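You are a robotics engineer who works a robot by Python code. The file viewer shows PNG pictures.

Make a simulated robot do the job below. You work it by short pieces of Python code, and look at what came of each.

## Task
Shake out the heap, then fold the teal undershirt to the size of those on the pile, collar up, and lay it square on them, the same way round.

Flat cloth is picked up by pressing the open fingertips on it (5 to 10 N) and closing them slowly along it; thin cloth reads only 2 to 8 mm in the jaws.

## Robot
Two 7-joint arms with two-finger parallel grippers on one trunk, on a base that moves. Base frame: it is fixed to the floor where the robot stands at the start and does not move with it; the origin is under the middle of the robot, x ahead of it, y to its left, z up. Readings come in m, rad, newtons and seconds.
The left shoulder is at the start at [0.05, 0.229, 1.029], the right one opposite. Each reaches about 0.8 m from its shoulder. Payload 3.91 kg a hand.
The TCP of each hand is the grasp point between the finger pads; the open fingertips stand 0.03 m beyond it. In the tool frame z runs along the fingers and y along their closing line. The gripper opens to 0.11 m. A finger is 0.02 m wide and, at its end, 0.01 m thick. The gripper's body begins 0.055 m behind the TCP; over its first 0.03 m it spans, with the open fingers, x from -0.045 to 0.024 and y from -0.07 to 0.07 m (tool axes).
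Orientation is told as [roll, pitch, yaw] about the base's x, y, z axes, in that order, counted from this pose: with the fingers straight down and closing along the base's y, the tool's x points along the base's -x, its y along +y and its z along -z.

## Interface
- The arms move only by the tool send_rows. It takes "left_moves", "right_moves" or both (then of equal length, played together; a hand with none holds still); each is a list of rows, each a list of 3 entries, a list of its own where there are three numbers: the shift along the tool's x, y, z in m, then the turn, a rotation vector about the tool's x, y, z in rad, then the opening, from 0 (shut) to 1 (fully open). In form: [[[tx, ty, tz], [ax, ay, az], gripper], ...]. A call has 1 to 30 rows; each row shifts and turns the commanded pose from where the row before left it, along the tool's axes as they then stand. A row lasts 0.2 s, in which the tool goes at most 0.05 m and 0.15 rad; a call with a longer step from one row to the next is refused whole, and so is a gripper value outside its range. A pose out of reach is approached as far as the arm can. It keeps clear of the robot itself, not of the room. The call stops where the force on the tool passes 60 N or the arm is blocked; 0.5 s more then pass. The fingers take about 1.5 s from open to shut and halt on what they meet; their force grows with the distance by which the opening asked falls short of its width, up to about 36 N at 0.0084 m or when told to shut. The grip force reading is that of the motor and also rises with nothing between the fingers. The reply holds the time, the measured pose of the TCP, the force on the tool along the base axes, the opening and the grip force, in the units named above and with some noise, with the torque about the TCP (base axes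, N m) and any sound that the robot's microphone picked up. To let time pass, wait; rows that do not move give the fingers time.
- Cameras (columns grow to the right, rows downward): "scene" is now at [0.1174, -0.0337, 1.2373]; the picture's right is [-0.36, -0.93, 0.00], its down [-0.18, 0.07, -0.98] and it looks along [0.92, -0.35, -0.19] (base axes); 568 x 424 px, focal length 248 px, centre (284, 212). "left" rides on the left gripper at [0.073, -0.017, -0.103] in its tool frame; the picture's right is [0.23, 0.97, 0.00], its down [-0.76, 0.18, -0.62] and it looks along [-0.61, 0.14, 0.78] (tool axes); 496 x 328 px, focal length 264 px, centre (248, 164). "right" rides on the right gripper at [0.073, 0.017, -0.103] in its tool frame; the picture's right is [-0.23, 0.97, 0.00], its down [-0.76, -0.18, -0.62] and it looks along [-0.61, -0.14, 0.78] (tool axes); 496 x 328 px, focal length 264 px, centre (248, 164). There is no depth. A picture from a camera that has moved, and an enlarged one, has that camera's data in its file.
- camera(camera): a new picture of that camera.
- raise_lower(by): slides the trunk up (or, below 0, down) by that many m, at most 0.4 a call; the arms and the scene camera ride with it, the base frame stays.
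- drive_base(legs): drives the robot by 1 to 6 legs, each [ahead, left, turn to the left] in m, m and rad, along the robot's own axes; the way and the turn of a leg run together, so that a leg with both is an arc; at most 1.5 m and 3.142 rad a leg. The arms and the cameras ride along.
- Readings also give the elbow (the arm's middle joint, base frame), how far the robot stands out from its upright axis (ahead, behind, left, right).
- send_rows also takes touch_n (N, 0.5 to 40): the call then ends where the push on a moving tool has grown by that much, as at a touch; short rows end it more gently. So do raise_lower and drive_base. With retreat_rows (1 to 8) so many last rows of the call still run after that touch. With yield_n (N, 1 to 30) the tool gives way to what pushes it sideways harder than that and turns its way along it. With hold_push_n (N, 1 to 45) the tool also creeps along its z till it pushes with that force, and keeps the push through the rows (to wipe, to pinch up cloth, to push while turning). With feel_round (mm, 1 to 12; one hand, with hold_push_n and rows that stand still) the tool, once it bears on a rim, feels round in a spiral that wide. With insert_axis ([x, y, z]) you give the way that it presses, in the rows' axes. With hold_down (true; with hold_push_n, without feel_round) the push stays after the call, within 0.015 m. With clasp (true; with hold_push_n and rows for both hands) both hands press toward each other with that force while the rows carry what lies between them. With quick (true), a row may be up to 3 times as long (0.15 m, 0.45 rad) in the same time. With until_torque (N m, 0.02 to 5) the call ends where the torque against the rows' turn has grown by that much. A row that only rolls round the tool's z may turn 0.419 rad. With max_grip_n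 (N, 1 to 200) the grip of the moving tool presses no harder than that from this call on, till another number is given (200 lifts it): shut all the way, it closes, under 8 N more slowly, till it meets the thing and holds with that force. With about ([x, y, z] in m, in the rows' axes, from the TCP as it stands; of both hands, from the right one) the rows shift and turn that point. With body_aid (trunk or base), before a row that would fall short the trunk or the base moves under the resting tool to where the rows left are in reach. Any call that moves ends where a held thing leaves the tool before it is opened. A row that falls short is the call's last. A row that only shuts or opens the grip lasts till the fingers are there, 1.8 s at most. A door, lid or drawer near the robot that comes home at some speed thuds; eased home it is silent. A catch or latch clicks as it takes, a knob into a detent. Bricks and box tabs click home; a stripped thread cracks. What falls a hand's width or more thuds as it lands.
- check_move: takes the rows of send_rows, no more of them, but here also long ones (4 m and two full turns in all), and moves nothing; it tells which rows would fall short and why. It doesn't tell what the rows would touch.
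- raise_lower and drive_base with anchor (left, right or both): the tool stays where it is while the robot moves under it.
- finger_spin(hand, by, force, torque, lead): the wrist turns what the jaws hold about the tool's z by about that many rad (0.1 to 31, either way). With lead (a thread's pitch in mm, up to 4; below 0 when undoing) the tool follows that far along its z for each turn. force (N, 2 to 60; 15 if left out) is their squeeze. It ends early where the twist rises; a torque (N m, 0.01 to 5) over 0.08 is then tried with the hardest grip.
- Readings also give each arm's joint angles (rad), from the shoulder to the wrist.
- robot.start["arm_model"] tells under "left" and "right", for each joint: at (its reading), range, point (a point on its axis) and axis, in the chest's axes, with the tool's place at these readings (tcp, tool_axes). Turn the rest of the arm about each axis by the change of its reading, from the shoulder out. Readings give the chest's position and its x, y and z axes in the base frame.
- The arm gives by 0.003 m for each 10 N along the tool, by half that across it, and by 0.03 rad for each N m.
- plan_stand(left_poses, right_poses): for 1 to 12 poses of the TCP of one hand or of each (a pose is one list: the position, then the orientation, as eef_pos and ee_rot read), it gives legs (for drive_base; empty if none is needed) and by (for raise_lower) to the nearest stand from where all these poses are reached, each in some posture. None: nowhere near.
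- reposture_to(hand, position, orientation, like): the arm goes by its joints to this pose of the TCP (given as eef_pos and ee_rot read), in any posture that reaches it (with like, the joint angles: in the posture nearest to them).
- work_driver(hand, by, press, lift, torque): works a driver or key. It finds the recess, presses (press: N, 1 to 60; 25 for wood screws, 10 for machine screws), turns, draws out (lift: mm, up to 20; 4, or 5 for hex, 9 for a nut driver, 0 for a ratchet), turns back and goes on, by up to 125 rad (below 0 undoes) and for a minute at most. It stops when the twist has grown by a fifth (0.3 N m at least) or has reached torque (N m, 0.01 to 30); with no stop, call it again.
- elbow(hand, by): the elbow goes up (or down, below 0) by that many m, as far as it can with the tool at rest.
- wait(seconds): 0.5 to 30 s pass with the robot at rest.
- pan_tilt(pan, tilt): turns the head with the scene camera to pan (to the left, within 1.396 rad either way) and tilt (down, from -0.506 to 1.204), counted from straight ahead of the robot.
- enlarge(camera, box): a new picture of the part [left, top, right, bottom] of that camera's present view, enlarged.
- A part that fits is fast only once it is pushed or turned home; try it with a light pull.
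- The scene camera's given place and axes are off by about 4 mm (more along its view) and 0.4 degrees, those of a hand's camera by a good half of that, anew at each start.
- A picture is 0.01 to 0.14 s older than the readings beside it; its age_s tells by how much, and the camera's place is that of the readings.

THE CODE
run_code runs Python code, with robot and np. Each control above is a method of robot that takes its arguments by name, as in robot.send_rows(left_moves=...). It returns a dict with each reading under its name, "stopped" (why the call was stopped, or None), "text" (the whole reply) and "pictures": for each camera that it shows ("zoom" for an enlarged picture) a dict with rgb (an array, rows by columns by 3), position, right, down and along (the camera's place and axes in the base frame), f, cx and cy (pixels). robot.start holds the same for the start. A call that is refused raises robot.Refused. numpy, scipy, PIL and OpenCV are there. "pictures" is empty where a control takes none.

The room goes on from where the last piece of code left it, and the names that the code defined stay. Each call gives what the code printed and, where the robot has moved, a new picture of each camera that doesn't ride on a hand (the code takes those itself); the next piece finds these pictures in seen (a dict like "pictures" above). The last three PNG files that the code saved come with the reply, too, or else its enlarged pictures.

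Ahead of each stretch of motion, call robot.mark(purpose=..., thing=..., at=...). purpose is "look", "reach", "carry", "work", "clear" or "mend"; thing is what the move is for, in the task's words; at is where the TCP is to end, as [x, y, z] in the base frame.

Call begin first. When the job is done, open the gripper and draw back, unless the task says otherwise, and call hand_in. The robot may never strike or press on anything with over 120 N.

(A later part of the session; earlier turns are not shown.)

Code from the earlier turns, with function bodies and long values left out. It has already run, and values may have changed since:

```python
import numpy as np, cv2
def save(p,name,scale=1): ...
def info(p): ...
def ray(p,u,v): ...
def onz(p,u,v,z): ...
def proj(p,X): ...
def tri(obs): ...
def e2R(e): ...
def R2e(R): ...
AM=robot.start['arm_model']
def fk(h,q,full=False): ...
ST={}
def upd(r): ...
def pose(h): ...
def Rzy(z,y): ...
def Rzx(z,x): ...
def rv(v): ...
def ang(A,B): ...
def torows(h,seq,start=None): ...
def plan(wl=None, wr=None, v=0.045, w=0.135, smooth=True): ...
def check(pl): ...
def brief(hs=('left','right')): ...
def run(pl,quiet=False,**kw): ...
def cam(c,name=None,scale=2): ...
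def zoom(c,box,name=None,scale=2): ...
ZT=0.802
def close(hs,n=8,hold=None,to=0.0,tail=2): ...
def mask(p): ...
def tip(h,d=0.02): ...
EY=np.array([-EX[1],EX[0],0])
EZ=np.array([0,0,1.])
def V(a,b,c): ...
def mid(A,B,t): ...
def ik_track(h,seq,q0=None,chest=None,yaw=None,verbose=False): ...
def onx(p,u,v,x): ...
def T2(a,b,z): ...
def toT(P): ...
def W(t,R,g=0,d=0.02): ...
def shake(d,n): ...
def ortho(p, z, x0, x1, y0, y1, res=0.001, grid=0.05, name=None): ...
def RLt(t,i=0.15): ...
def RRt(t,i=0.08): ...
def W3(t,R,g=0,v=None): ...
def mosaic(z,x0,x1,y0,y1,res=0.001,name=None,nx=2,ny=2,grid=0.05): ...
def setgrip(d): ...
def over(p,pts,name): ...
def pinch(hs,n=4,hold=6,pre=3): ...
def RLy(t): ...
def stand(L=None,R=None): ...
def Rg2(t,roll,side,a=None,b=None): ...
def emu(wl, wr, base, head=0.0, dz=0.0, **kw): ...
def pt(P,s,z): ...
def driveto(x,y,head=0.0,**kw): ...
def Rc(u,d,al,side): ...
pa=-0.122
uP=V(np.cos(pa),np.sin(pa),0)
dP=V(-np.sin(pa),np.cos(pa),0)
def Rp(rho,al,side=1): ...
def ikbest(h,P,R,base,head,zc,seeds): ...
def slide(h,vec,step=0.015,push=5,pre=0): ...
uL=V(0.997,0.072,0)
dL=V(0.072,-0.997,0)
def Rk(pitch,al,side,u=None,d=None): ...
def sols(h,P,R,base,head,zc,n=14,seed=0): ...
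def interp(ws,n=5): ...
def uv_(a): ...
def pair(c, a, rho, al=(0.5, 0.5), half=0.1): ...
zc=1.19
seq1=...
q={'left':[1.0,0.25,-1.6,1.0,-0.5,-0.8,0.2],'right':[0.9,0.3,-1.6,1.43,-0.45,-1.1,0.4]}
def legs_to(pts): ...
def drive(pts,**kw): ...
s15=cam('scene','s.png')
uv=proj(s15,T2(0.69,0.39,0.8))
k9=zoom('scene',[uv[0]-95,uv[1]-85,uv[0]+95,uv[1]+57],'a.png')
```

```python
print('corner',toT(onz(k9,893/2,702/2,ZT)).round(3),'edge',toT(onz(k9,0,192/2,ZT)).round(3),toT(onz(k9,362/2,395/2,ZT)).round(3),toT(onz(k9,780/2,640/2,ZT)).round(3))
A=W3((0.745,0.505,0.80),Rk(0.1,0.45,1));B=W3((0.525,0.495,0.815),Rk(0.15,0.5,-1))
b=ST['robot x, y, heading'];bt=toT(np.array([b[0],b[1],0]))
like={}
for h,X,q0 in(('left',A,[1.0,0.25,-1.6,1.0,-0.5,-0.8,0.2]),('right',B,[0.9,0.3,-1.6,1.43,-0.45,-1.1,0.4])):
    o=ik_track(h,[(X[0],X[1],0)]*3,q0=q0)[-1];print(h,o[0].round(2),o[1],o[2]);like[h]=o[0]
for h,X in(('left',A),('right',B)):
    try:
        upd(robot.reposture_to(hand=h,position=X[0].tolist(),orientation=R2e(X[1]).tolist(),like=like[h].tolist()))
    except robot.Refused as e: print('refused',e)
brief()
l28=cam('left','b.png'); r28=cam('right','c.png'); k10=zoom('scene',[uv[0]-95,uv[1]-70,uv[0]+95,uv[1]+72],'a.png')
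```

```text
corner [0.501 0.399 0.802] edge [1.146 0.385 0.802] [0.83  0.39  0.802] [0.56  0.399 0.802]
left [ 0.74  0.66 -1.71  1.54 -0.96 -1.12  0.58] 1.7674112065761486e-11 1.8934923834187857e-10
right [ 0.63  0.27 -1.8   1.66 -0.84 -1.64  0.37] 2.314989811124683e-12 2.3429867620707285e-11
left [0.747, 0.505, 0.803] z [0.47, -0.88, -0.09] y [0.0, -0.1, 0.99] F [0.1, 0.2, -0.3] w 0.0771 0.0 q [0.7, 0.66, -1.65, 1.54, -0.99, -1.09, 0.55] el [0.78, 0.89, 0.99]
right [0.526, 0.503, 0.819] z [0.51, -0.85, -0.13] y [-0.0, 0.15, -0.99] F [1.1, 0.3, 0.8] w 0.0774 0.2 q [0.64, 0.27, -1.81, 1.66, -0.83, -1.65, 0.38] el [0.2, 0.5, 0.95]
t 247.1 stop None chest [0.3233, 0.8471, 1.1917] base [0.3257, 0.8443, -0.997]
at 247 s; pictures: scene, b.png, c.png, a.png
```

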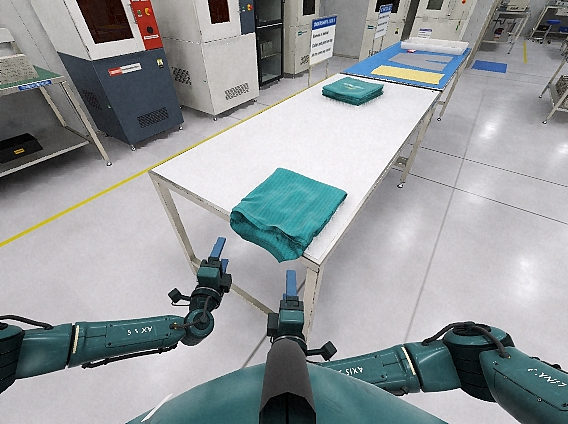

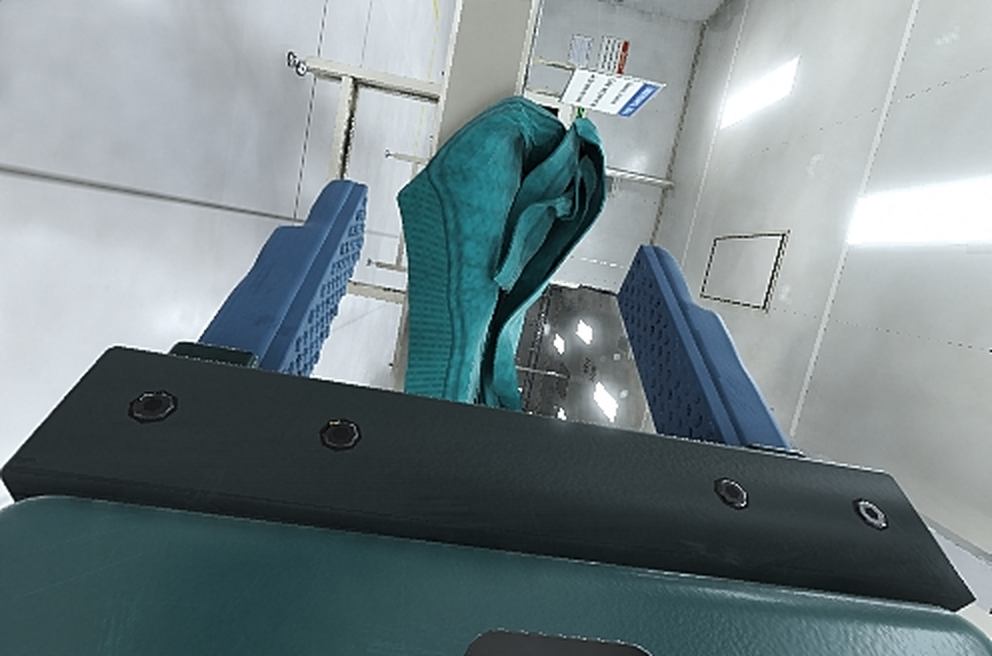

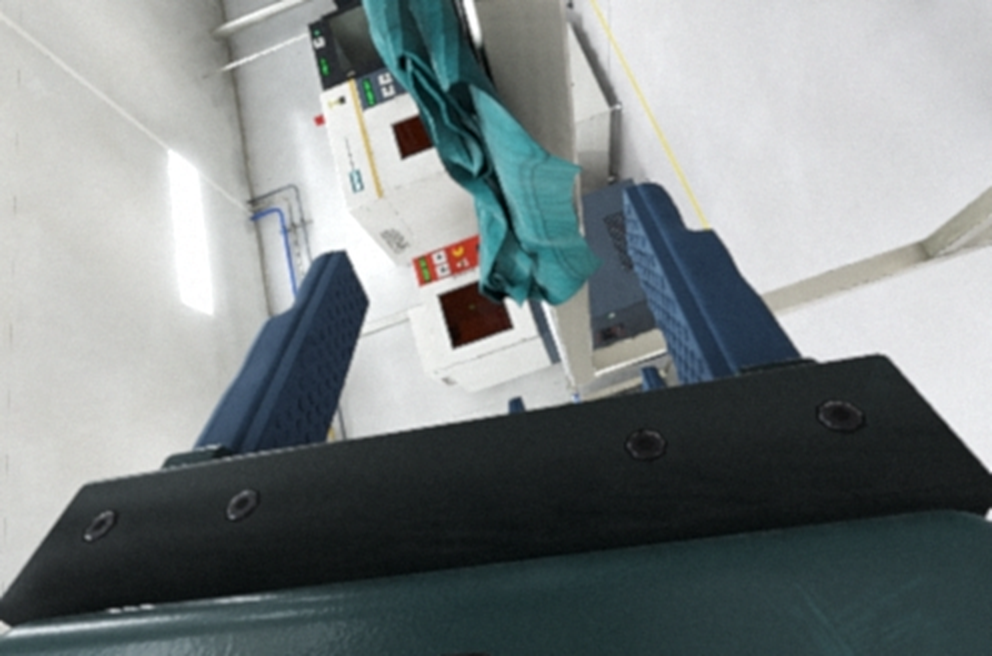

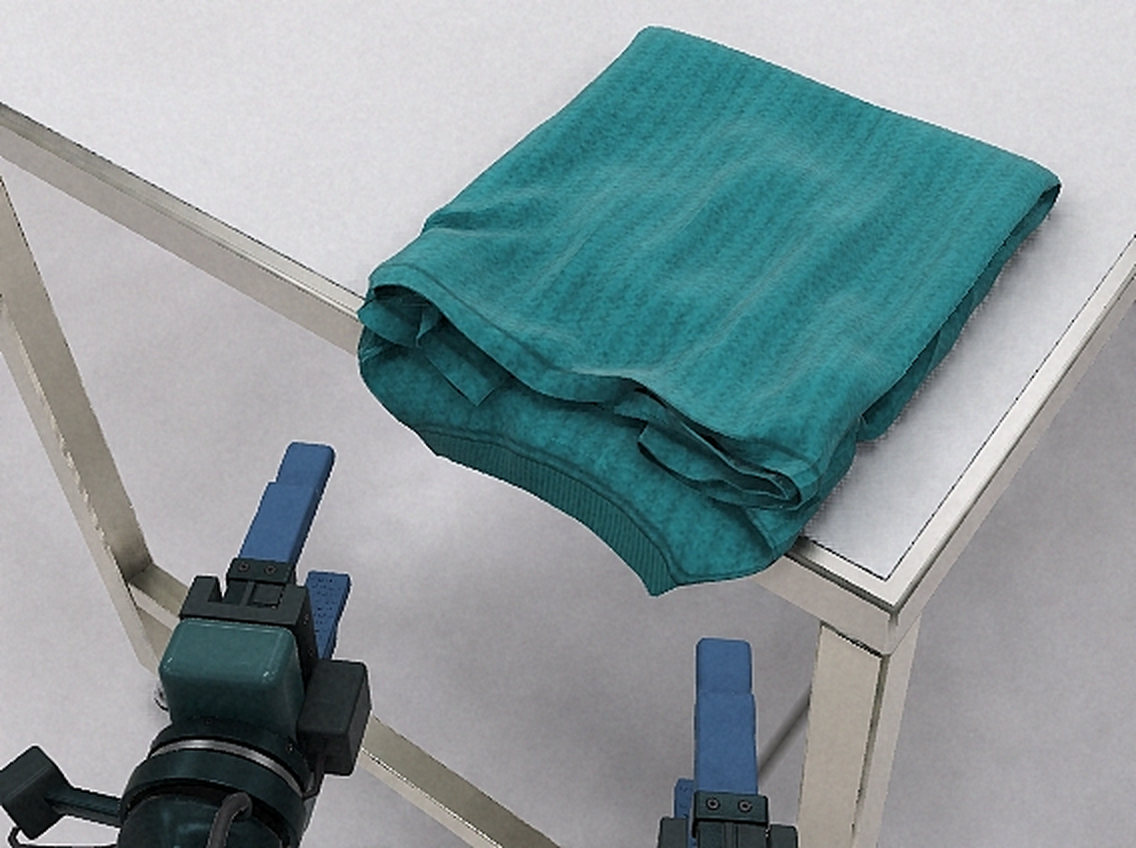

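```python
def TT(name,*o):
    X,res=tri([(p,u/2,v/2) for p,u,v in o]);print(name,toT(X).round(3),[x.tolist() for x in res]);return toT(X)
TT('collarA',(k10,655,595),(r28,580,170))
TT('collarB',(k10,437,455),(l28,399,195),(r28,598,265))
TT('collarB2',(k10,437,455),(l28,399,195))
TT('near corner',(k10,775,555),(r28,470,85))
TT('far corner',(k10,360,352),(l28,520,97))
TT('flapB hem corner',(k10,478,405),(l28,503,290))
TT('far hem',(k10,372,292),(l28,582,118))
TT('near hem',(k10,800,505),(r28,405,57))
TT('upper tip L',(k10,333,447),(l28,640,246))
P,R=pose('left');print(toT(P+R@[0.01,0.0385,0.03]),toT(P+R@[-0.01,0.0485,0.03]))
lz=zoom('left',[170,20,330,180],'a.png');rz=zoom('right',[170,0,330,160],'b.png')
# frame edges seen from the hand cameras
def ony(p,u,v,y):
    o,d=ray(p,u,v);return toT(o+d*((y-o@EY)/(d@EY)))
print([ony(l28,u/2,v/2,0.391).round(3) for u,v in [(462,0),(438,150),(535,0),(524,90)]],[ony(r28,u/2,v/2,0.398).round(3) for u,v in [(565,0),(575,160),(474,0),(488,70)]])
```

```text
collarA [0.605 0.432 0.771] [[2.1, -1.2], [1.3, 2.1]]
collarB [0.758 0.415 0.755] [[2.4, -1.9], [0.9, 0.2], [1.8, 1.6]]
collarB2 [0.758 0.419 0.755] [[0.2, 0.2], [0.2, -0.2]]
near corner [0.558 0.406 0.808] [[0.6, -0.2], [0.4, 0.8]]
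far corner [0.81  0.414 0.798] [[-0.2, -0.1], [-0.1, 0.2]]
flapB hem corner [0.726 0.414 0.809] [[0.5, 0.5], [0.6, -0.5]]
far hem [0.811 0.398 0.829] [[-0.4, -0.3], [-0.4, 0.4]]
near hem [0.554 0.388 0.829] [[3.6, -0.7], [2.2, 4.0]]
upper tip L [0.748 0.492 0.841] [[-4.7, -3.3], [-6.3, 6.0]]
[0.75338646 0.50566124 0.83893505] [0.73608312 0.49476586 0.84798408]
[array([0.853, 0.391, 0.763]), array([0.784, 0.391, 0.765]), array([0.86 , 0.391, 0.796]), array([0.82 , 0.391, 0.8  ])] [array([0.543, 0.398, 0.765]), array([0.641, 0.398, 0.765]), array([0.529, 0.398, 0.797]), array([0.561, 0.398, 0.799])]
at 247 s; pictures: a.png, b.png
```

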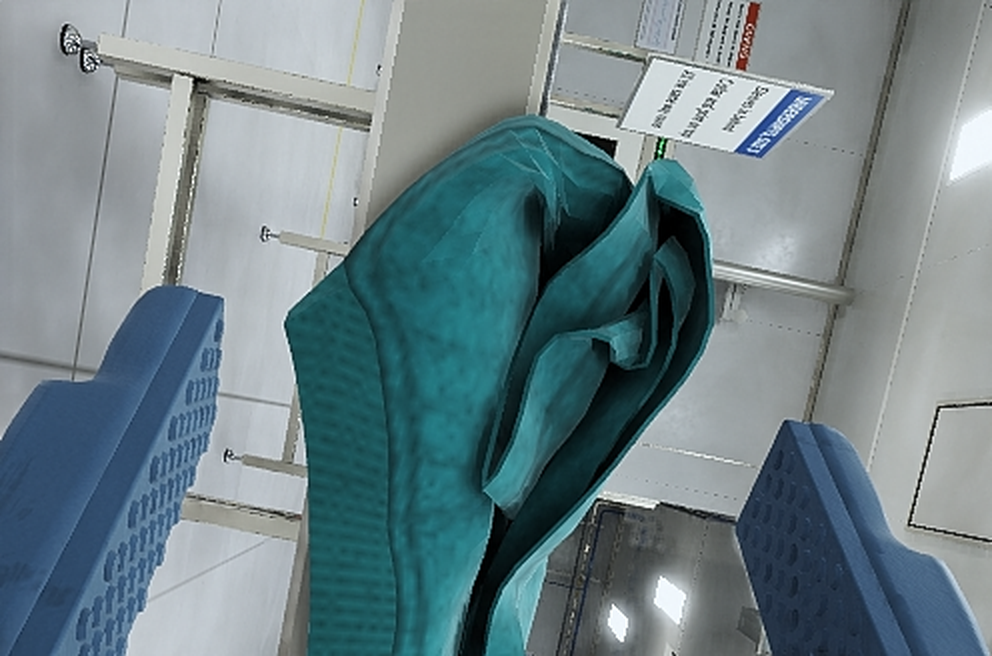

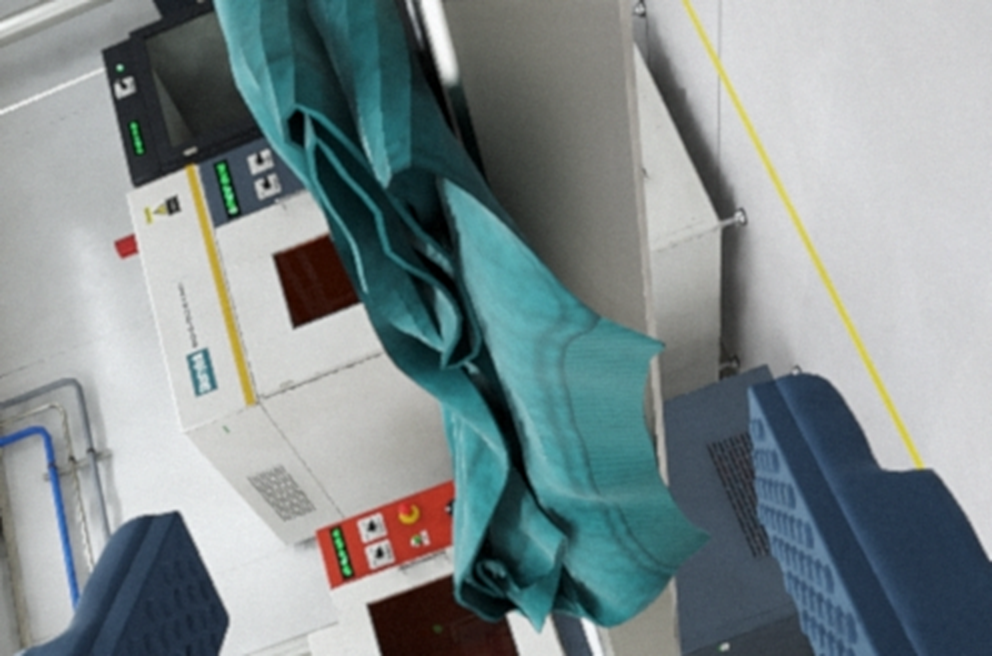

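```python
def LP(t,R,w,v=None):
    up=R[:,1]*np.sign(R[2,1]);P=T2(*t)-R[:,2]*0.03+up*w/2
    return (P,R,w/0.11)+((v,) if v else ())
def lowpad(h):
    P,R=pose(h);up=R[:,1]*np.sign(R[2,1]);return toT(P+R[:,2]*0.03-up*ST[h+'_gripper_width']/2).round(4)
u0=V(1,0,0);d0_=V(0,-1,0)
def RkL(p,al=0.35): return Rk(p,al,1,u0,d0_)
def RkR(p,al=0.55): return Rk(p,al,-1,u0,d0_)
wl=[LP((0.80,0.45,0.762),RkL(-0.15),0.105),LP((0.808,0.403,0.768),RkL(-0.15),0.105,0.012)]
wr=[LP((0.575,0.45,0.752),RkR(-0.05),0.105),LP((0.60,0.409,0.754),RkR(-0.05),0.105,0.012)]
pl=plan(wl,wr,v=0.02);c=check(pl)
if 'every row' in c['text']:
    run(pl); print(lowpad('left'),lowpad('right'))
    l29=cam('left','b.png'); r29=cam('right','c.png'); k11=zoom('scene',[uv[0]-95,uv[1]-70,uv[0]+95,uv[1]+72],'a.png')
```

```text
9 rows: every row is in reach
["left joints allow a turn about the tool's z of: [4.363, -1.745]", "right joints allow a turn about the tool's z of: [2.618, -3.84]"]
left [0.814, 0.412, 0.815] z [0.31, -0.94, 0.14] y [0.01, 0.15, 0.99] F [-0.1, 0.1, -0.2] w 0.1053 0.0 q [0.82, 0.42, -1.68, 0.88, -1.44, -0.94, 1.27] el [0.75, 0.81, 0.99]
right [0.598, 0.417, 0.805] z [0.49, -0.87, 0.04] y [-0.0, -0.05, -1.0] F [1.3, 1.0, 1.2] w 0.105 0.1 q [0.72, 0.09, -1.78, 1.14, -0.87, -1.45, 0.5] el [0.26, 0.51, 0.96]
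t 250.0 stop None chest [0.323, 0.8474, 1.1924] base [0.3257, 0.8443, -0.997]
[0.8098 0.4035 0.7675] [0.5996 0.4085 0.7537]
at 250 s; pictures: scene, b.png, c.png, a.png
```

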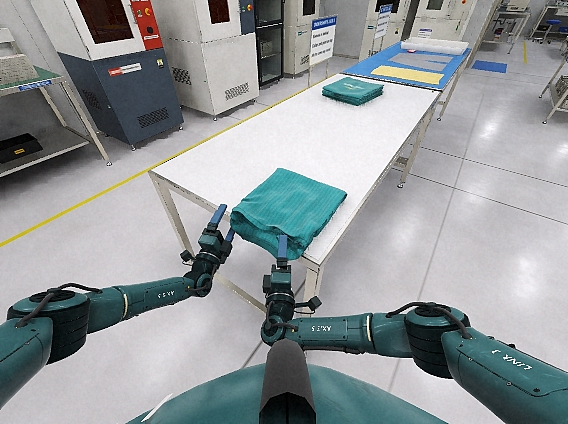

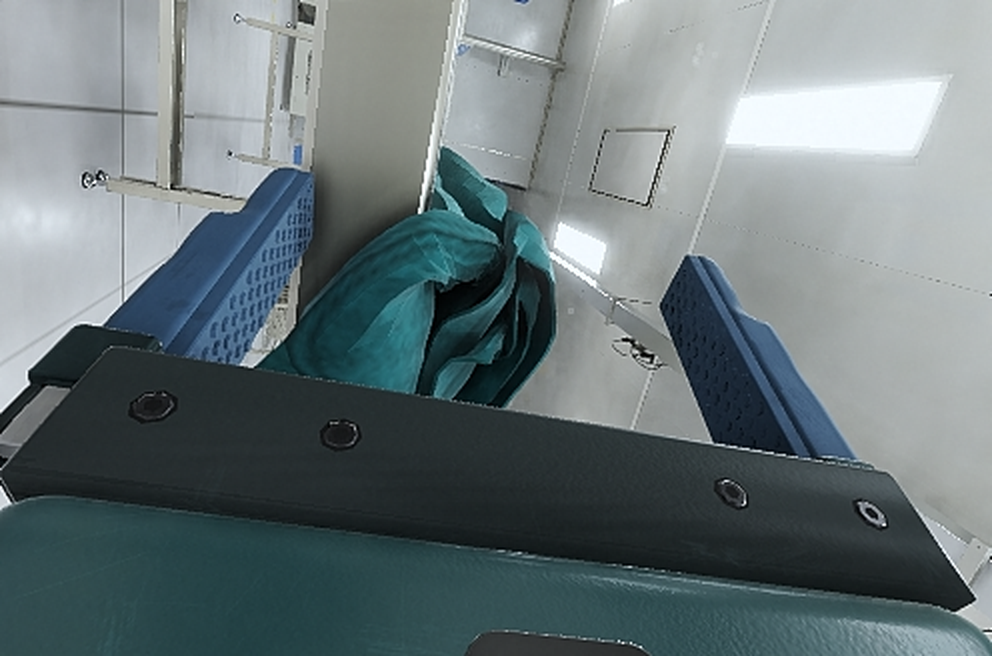

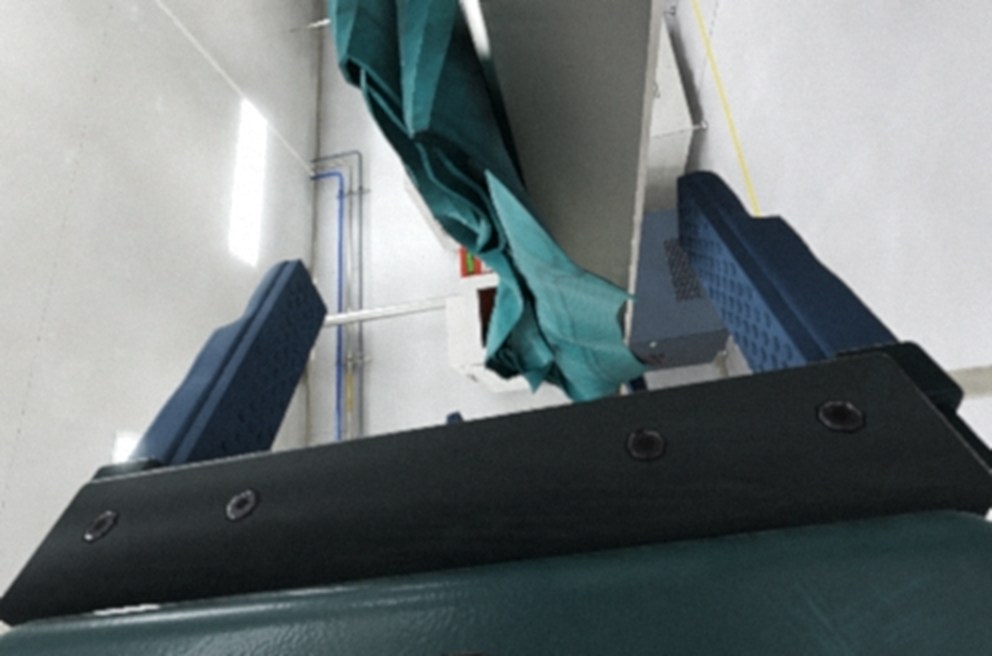

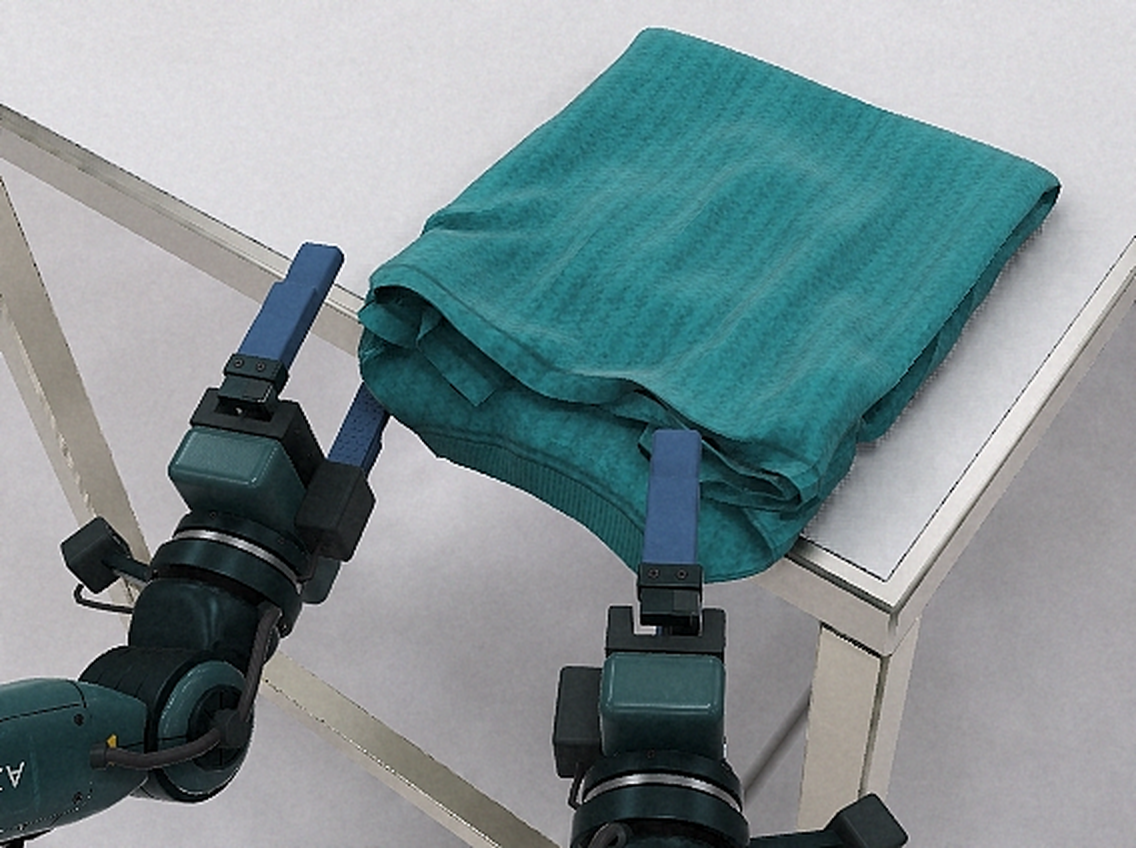

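```python
wl=[LP((0.803,0.403,0.787),RkL(-0.12),0.095),LP((0.798,0.404,0.805),RkL(0.0),0.085),LP((0.794,0.402,0.821),RkL(0.15),0.075)]
wr=[LP((0.60,0.411,0.78),RkR(-0.03),0.095),LP((0.60,0.413,0.802),RkR(0.05),0.085),LP((0.60,0.41,0.821),RkR(0.15),0.075)]
pl=plan(wl,wr,v=0.007,w=0.05);c=check(pl)
if 'every row' in c['text']:
    run(pl,touch_n=6); print(lowpad('left'),lowpad('right'))
    l29=cam('left','b.png'); r29=cam('right','c.png'); k11=zoom('scene',[uv[0]-95,uv[1]-70,uv[0]+95,uv[1]+72],'a.png')
```

```text
10 rows: every row is in reach
["left joints allow a turn about the tool's z of: [4.014, -5.585]", "right joints allow a turn about the tool's z of: [2.967, -4.014]"]
left [0.797, 0.397, 0.861] z [0.31, -0.94, -0.14] y [-0.01, -0.15, 0.99] F [0.0, 0.1, -0.6] w 0.0756 0.0 q [0.96, 0.59, -1.62, 1.32, -0.88, -0.67, 0.58] el [0.79, 0.83, 1.04]
right [0.599, 0.41, 0.862] z [0.49, -0.86, -0.13] y [0.0, 0.15, -0.99] F [1.7, 0.5, 1.2] w 0.075 0.2 q [0.81, 0.22, -1.66, 1.49, -0.65, -1.44, 0.33] el [0.24, 0.47, 0.98]
t 252.9 stop None chest [0.323, 0.8474, 1.1922] base [0.3257, 0.8443, -0.997]
[0.793  0.4012 0.8198] [0.6    0.4104 0.821 ]
at 253 s; pictures: scene, b.png, c.png, a.png
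```

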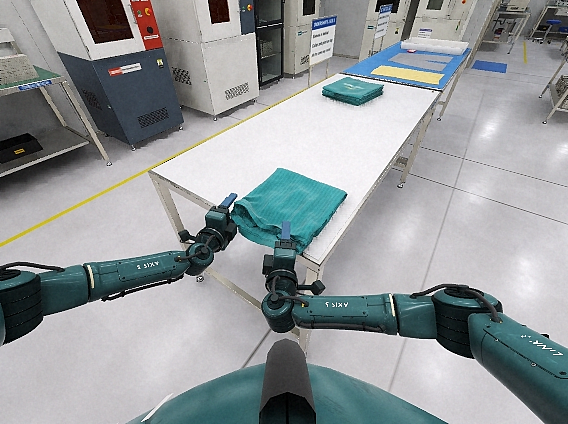

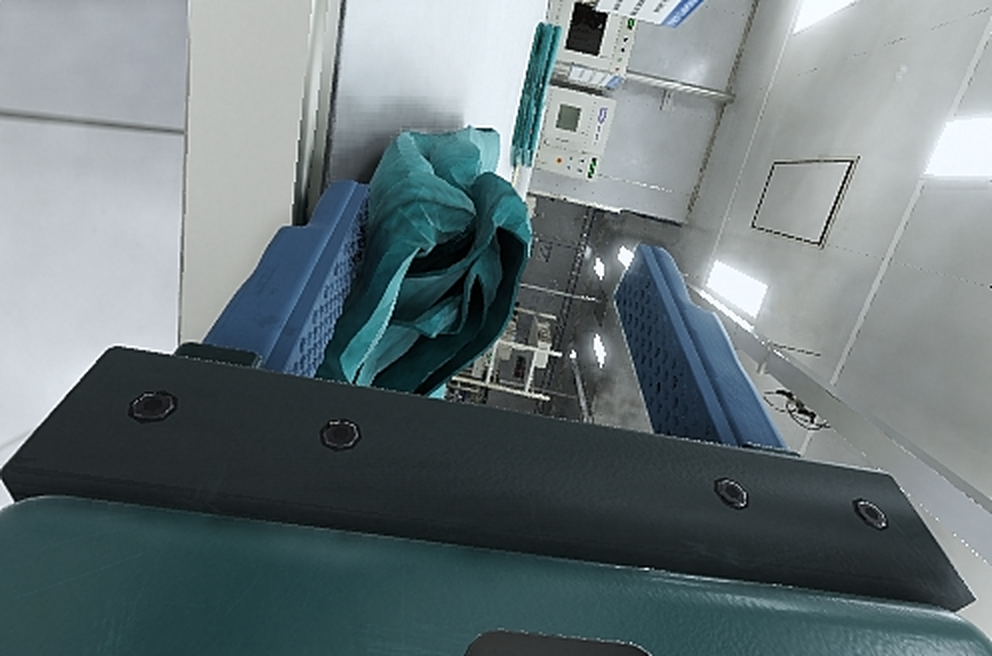

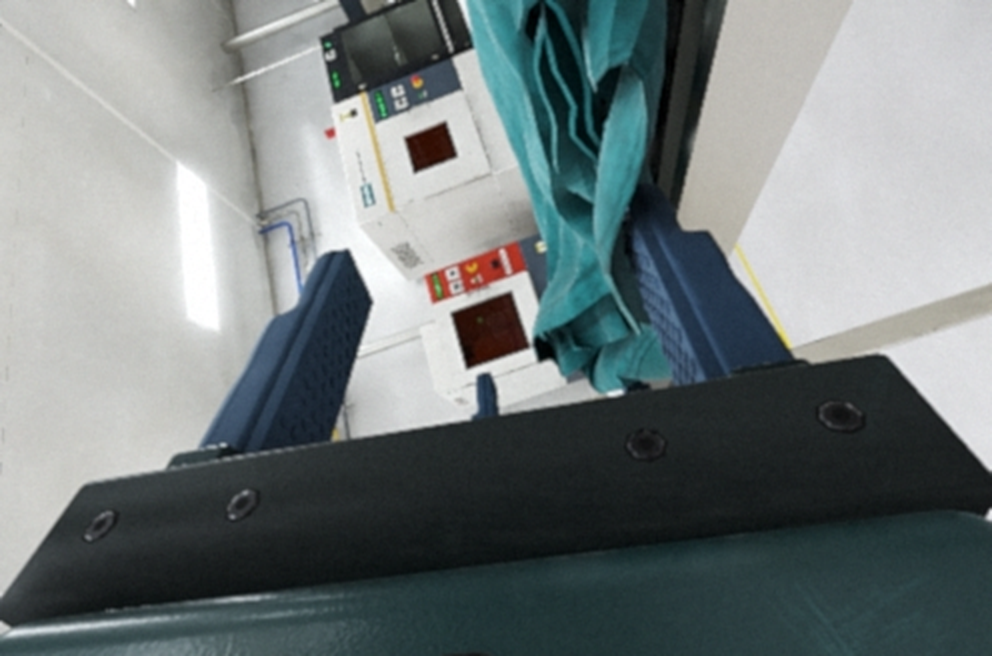

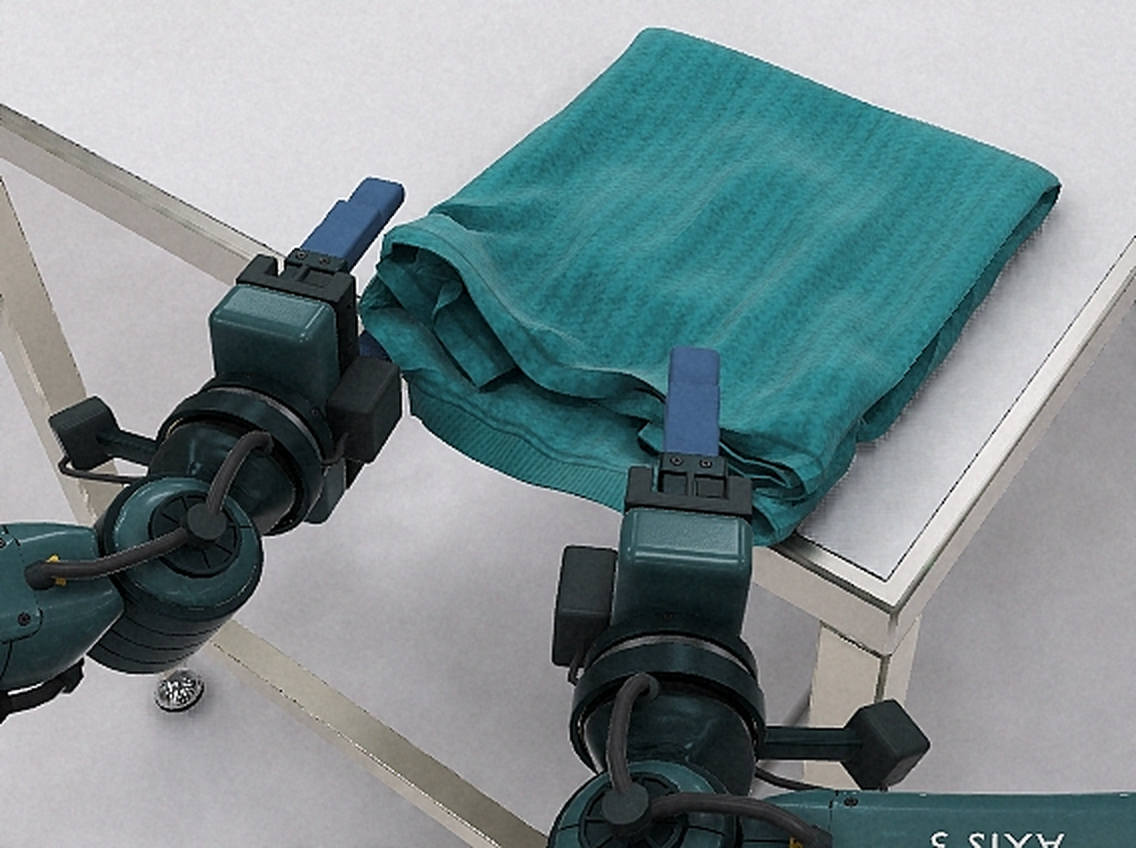

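```python
import inspect
brief()
print(lowpad('left'),lowpad('right'))
pl_=cam('left','l.png'); pr_=cam('right','r.png'); ps_=cam('scene','s.png')
```

```text
left [0.797, 0.397, 0.861] z [0.31, -0.94, -0.14] y [-0.01, -0.15, 0.99] F [0.0, 0.1, -0.6] w 0.0756 0.0 q [0.96, 0.59, -1.62, 1.32, -0.88, -0.67, 0.58] el [0.79, 0.83, 1.04]
right [0.599, 0.41, 0.862] z [0.49, -0.86, -0.13] y [0.0, 0.15, -0.99] F [1.7, 0.5, 1.2] w 0.075 0.2 q [0.81, 0.22, -1.66, 1.49, -0.65, -1.44, 0.33] el [0.24, 0.47, 0.98]
t 252.9 stop None chest [0.323, 0.8474, 1.1922] base [0.3257, 0.8443, -0.997]
[0.793  0.4012 0.8198] [0.6    0.4104 0.821 ]
at 253 s; pictures: l.png, r.png, s.png
```

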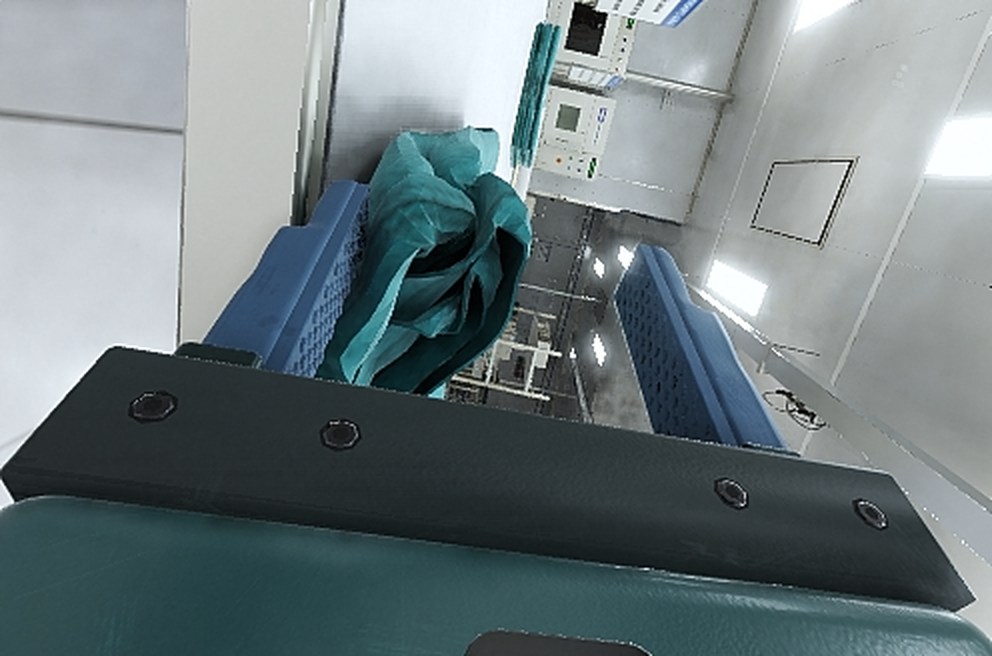

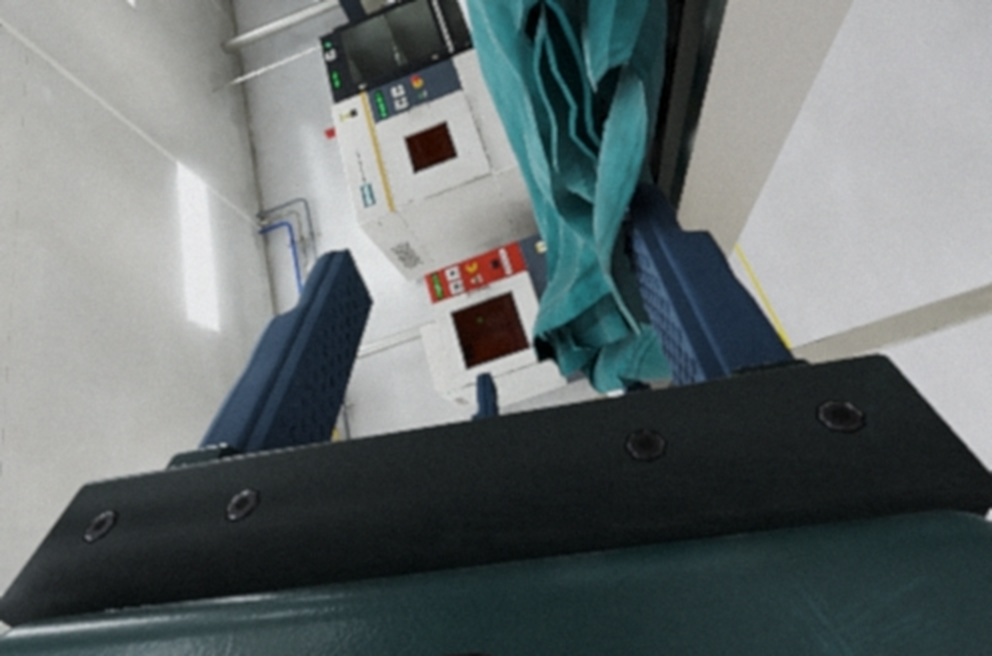

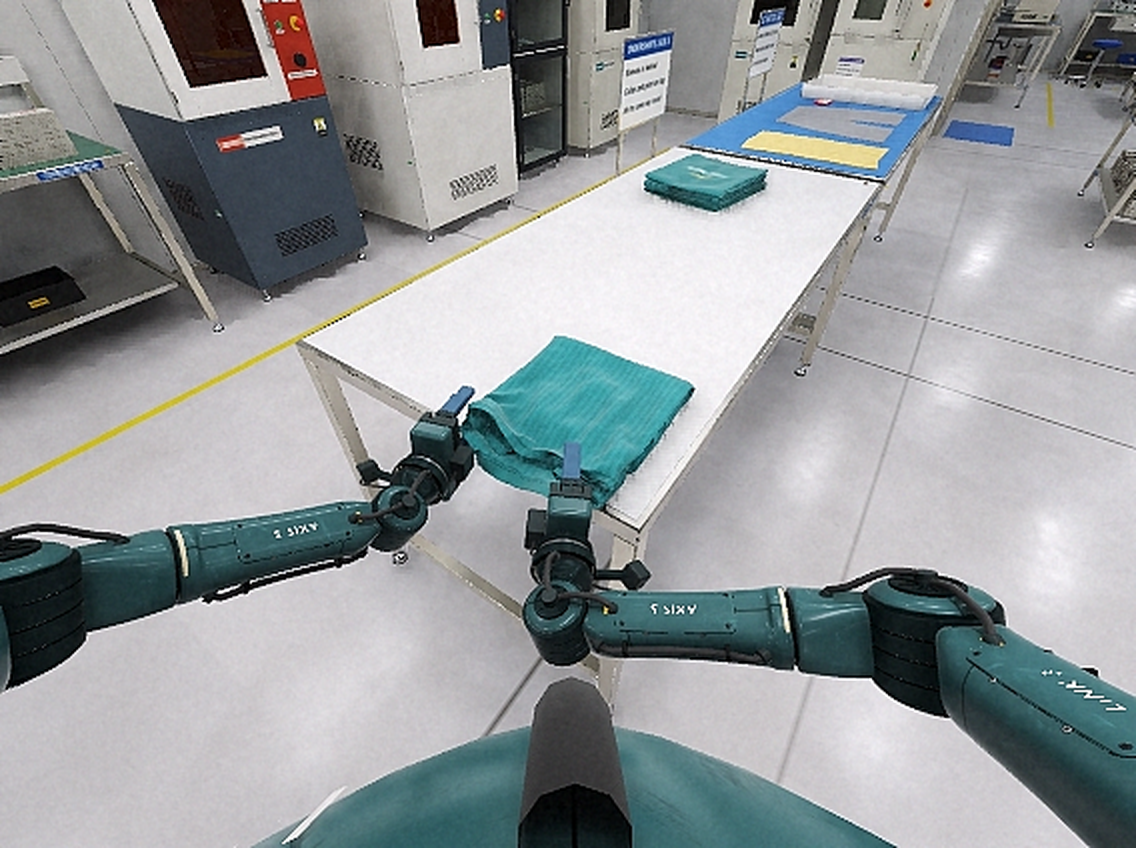

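```python
z0=zoom('scene',[215,160,365,272],'z0.png')
print(u0,d0_,uP,dP,pa)
pl=plan([LP((0.790,0.387,0.820),RkL(0.17),0.075,0.006),LP((0.787,0.372,0.820),RkL(0.19),0.075,0.006)],None)
print(len(pl['left']),check(pl)['text'])
m=mosaic(0.825,0.5,0.9,0.03,0.5,0.0005,'m.png')
```

```text
[ 0.99942206 -0.03399345  0.        ] [-0.03399345 -0.99942206  0.        ] [ 0.98785666 -0.15536803  0.        ] [0.15536803 0.98785666 0.        ] -0.122
6 rows: every row is in reach
6 every row is in reach
at 253 s; pictures: scene, z0.png, m.png
```

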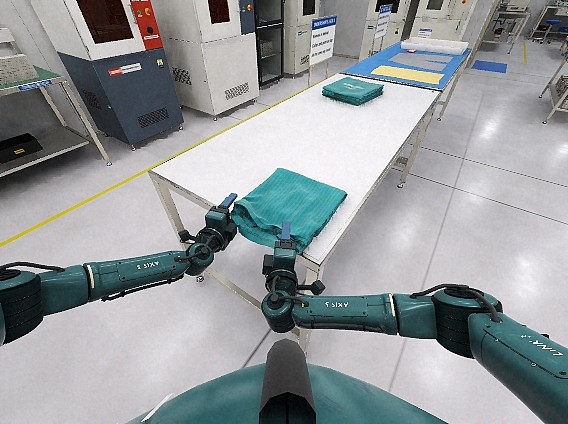

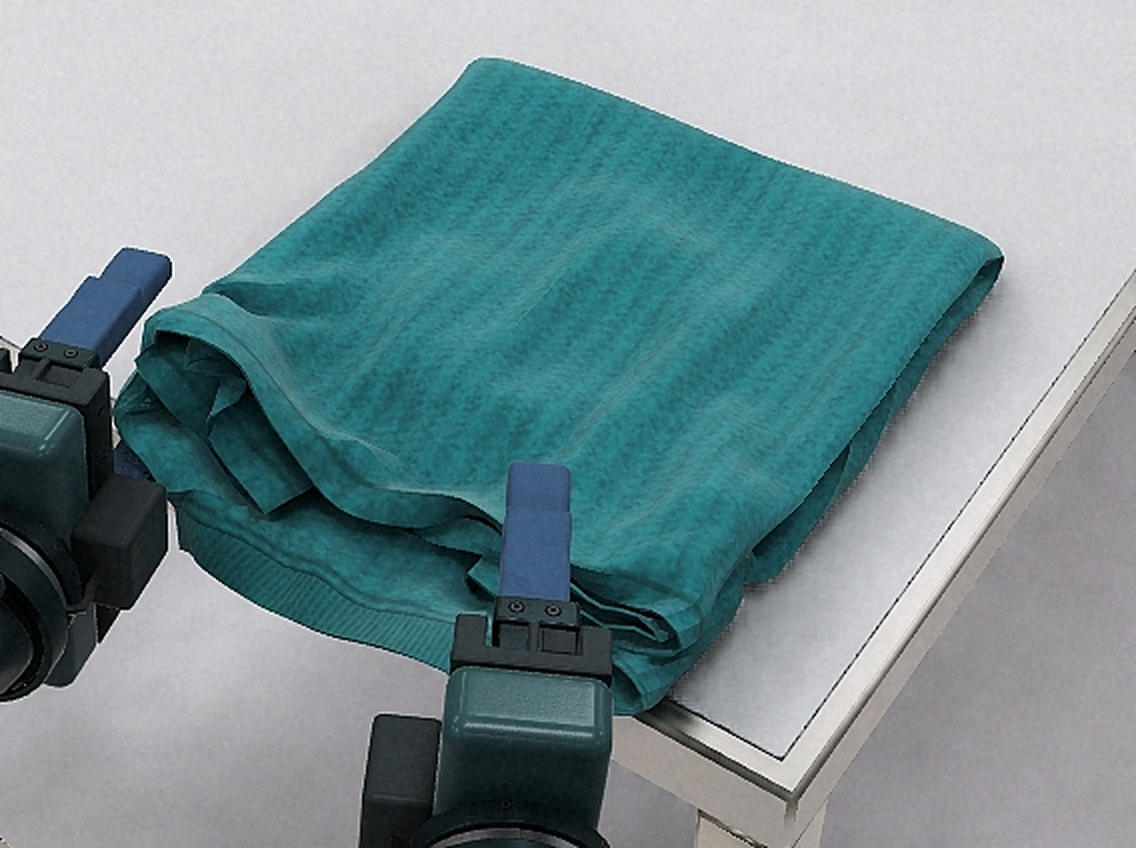

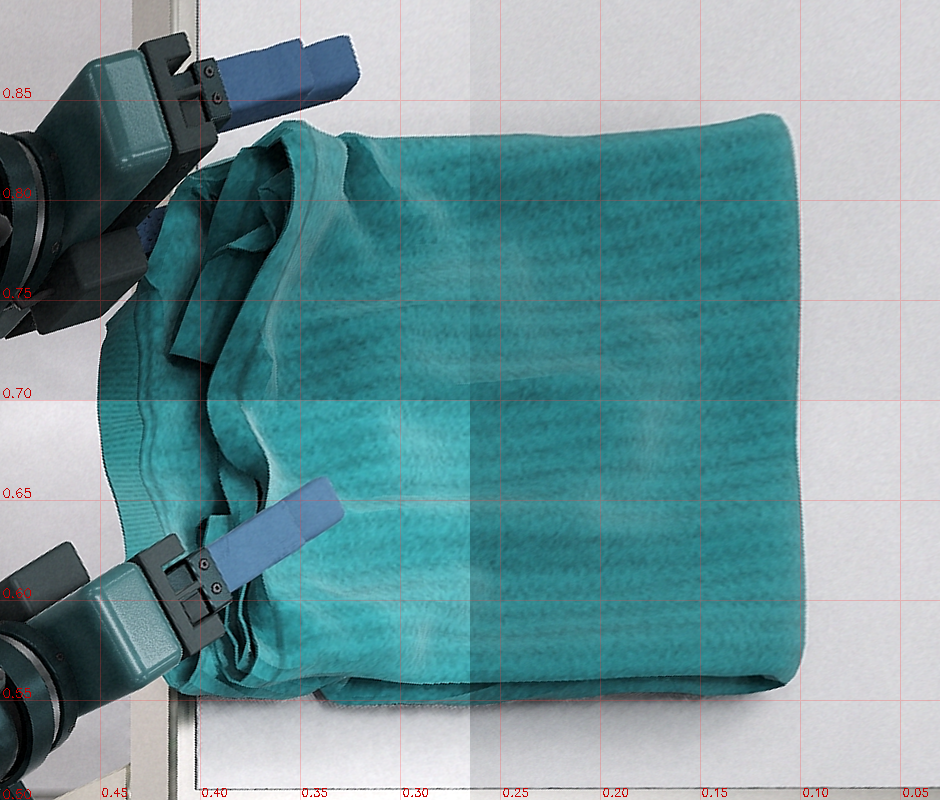

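```python
robot.mark(purpose='reach',thing='teal undershirt (far shoulder corner, all layers)',at=[float(x) for x in pl['left'][-1][0]])
r=run(pl,touch_n=6)
print(lowpad('left'))
pl_=cam('left','l.png'); z1=zoom('scene',[215,160,365,272],'z1.png'); pr_=cam('right','r.png')
```

```text
["left joints allow a turn about the tool's z of: [4.014, -5.411]"]
left [0.789, 0.367, 0.863] z [0.31, -0.93, -0.18] y [-0.01, -0.19, 0.98] F [0.3, 0.1, -0.4] w 0.0756 0.0 q [1.0, 0.5, -1.62, 1.23, -0.77, -0.62, 0.49] el [0.78, 0.81, 1.04]
t 254.7 stop None chest [0.3229, 0.8474, 1.1923] base [0.3257, 0.8443, -0.997]
[0.7868 0.373  0.8207]
at 255 s; pictures: scene, l.png, z1.png, r.png
```

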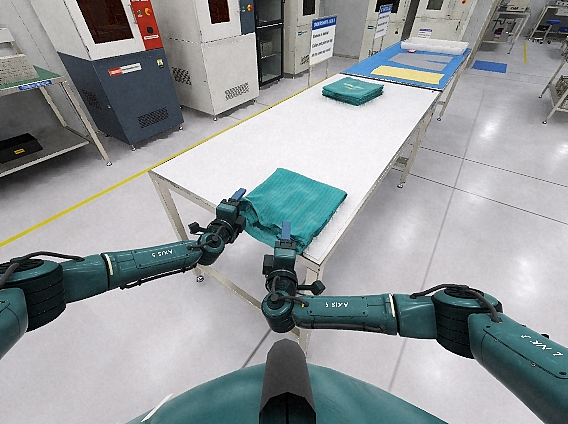

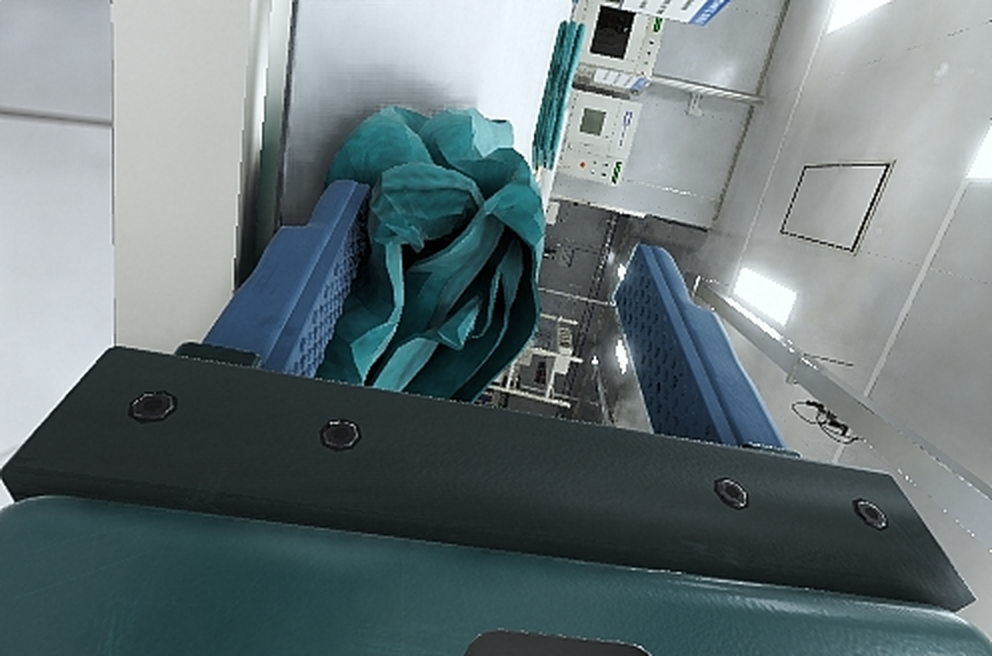

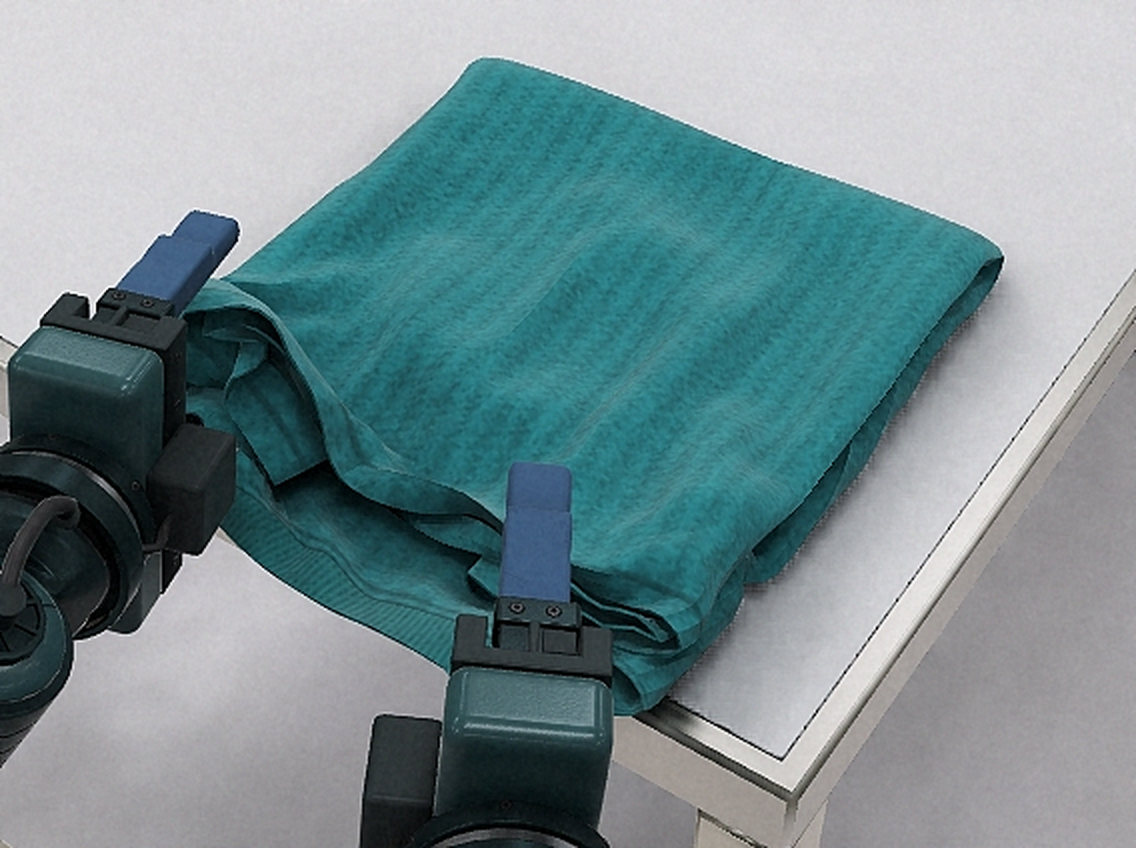

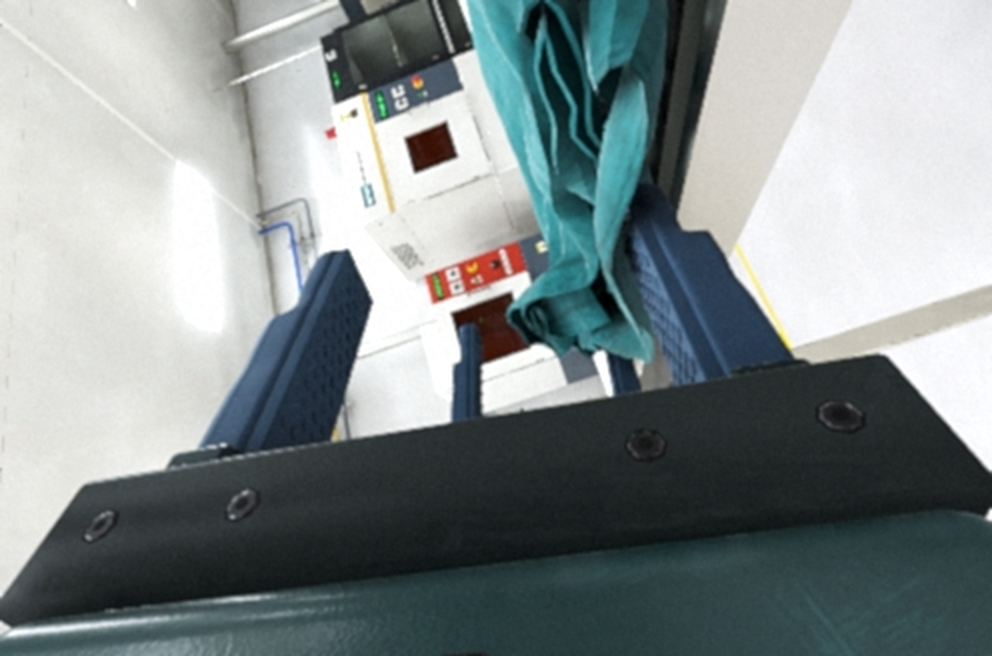

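```python
zs=zoom('scene',[225,188,275,226],'zs.png'); zl=zoom('left',[150,40,350,210],'zl.png'); zr=zoom('right',[210,120,345,210],'zr.png')
print(zs['rgb'].shape,zl['rgb'].shape,zr['rgb'].shape)
```

```text
(424, 568, 3) (328, 496, 3) (328, 496, 3)
at 255 s; pictures: zs.png, zl.png, zr.png
```

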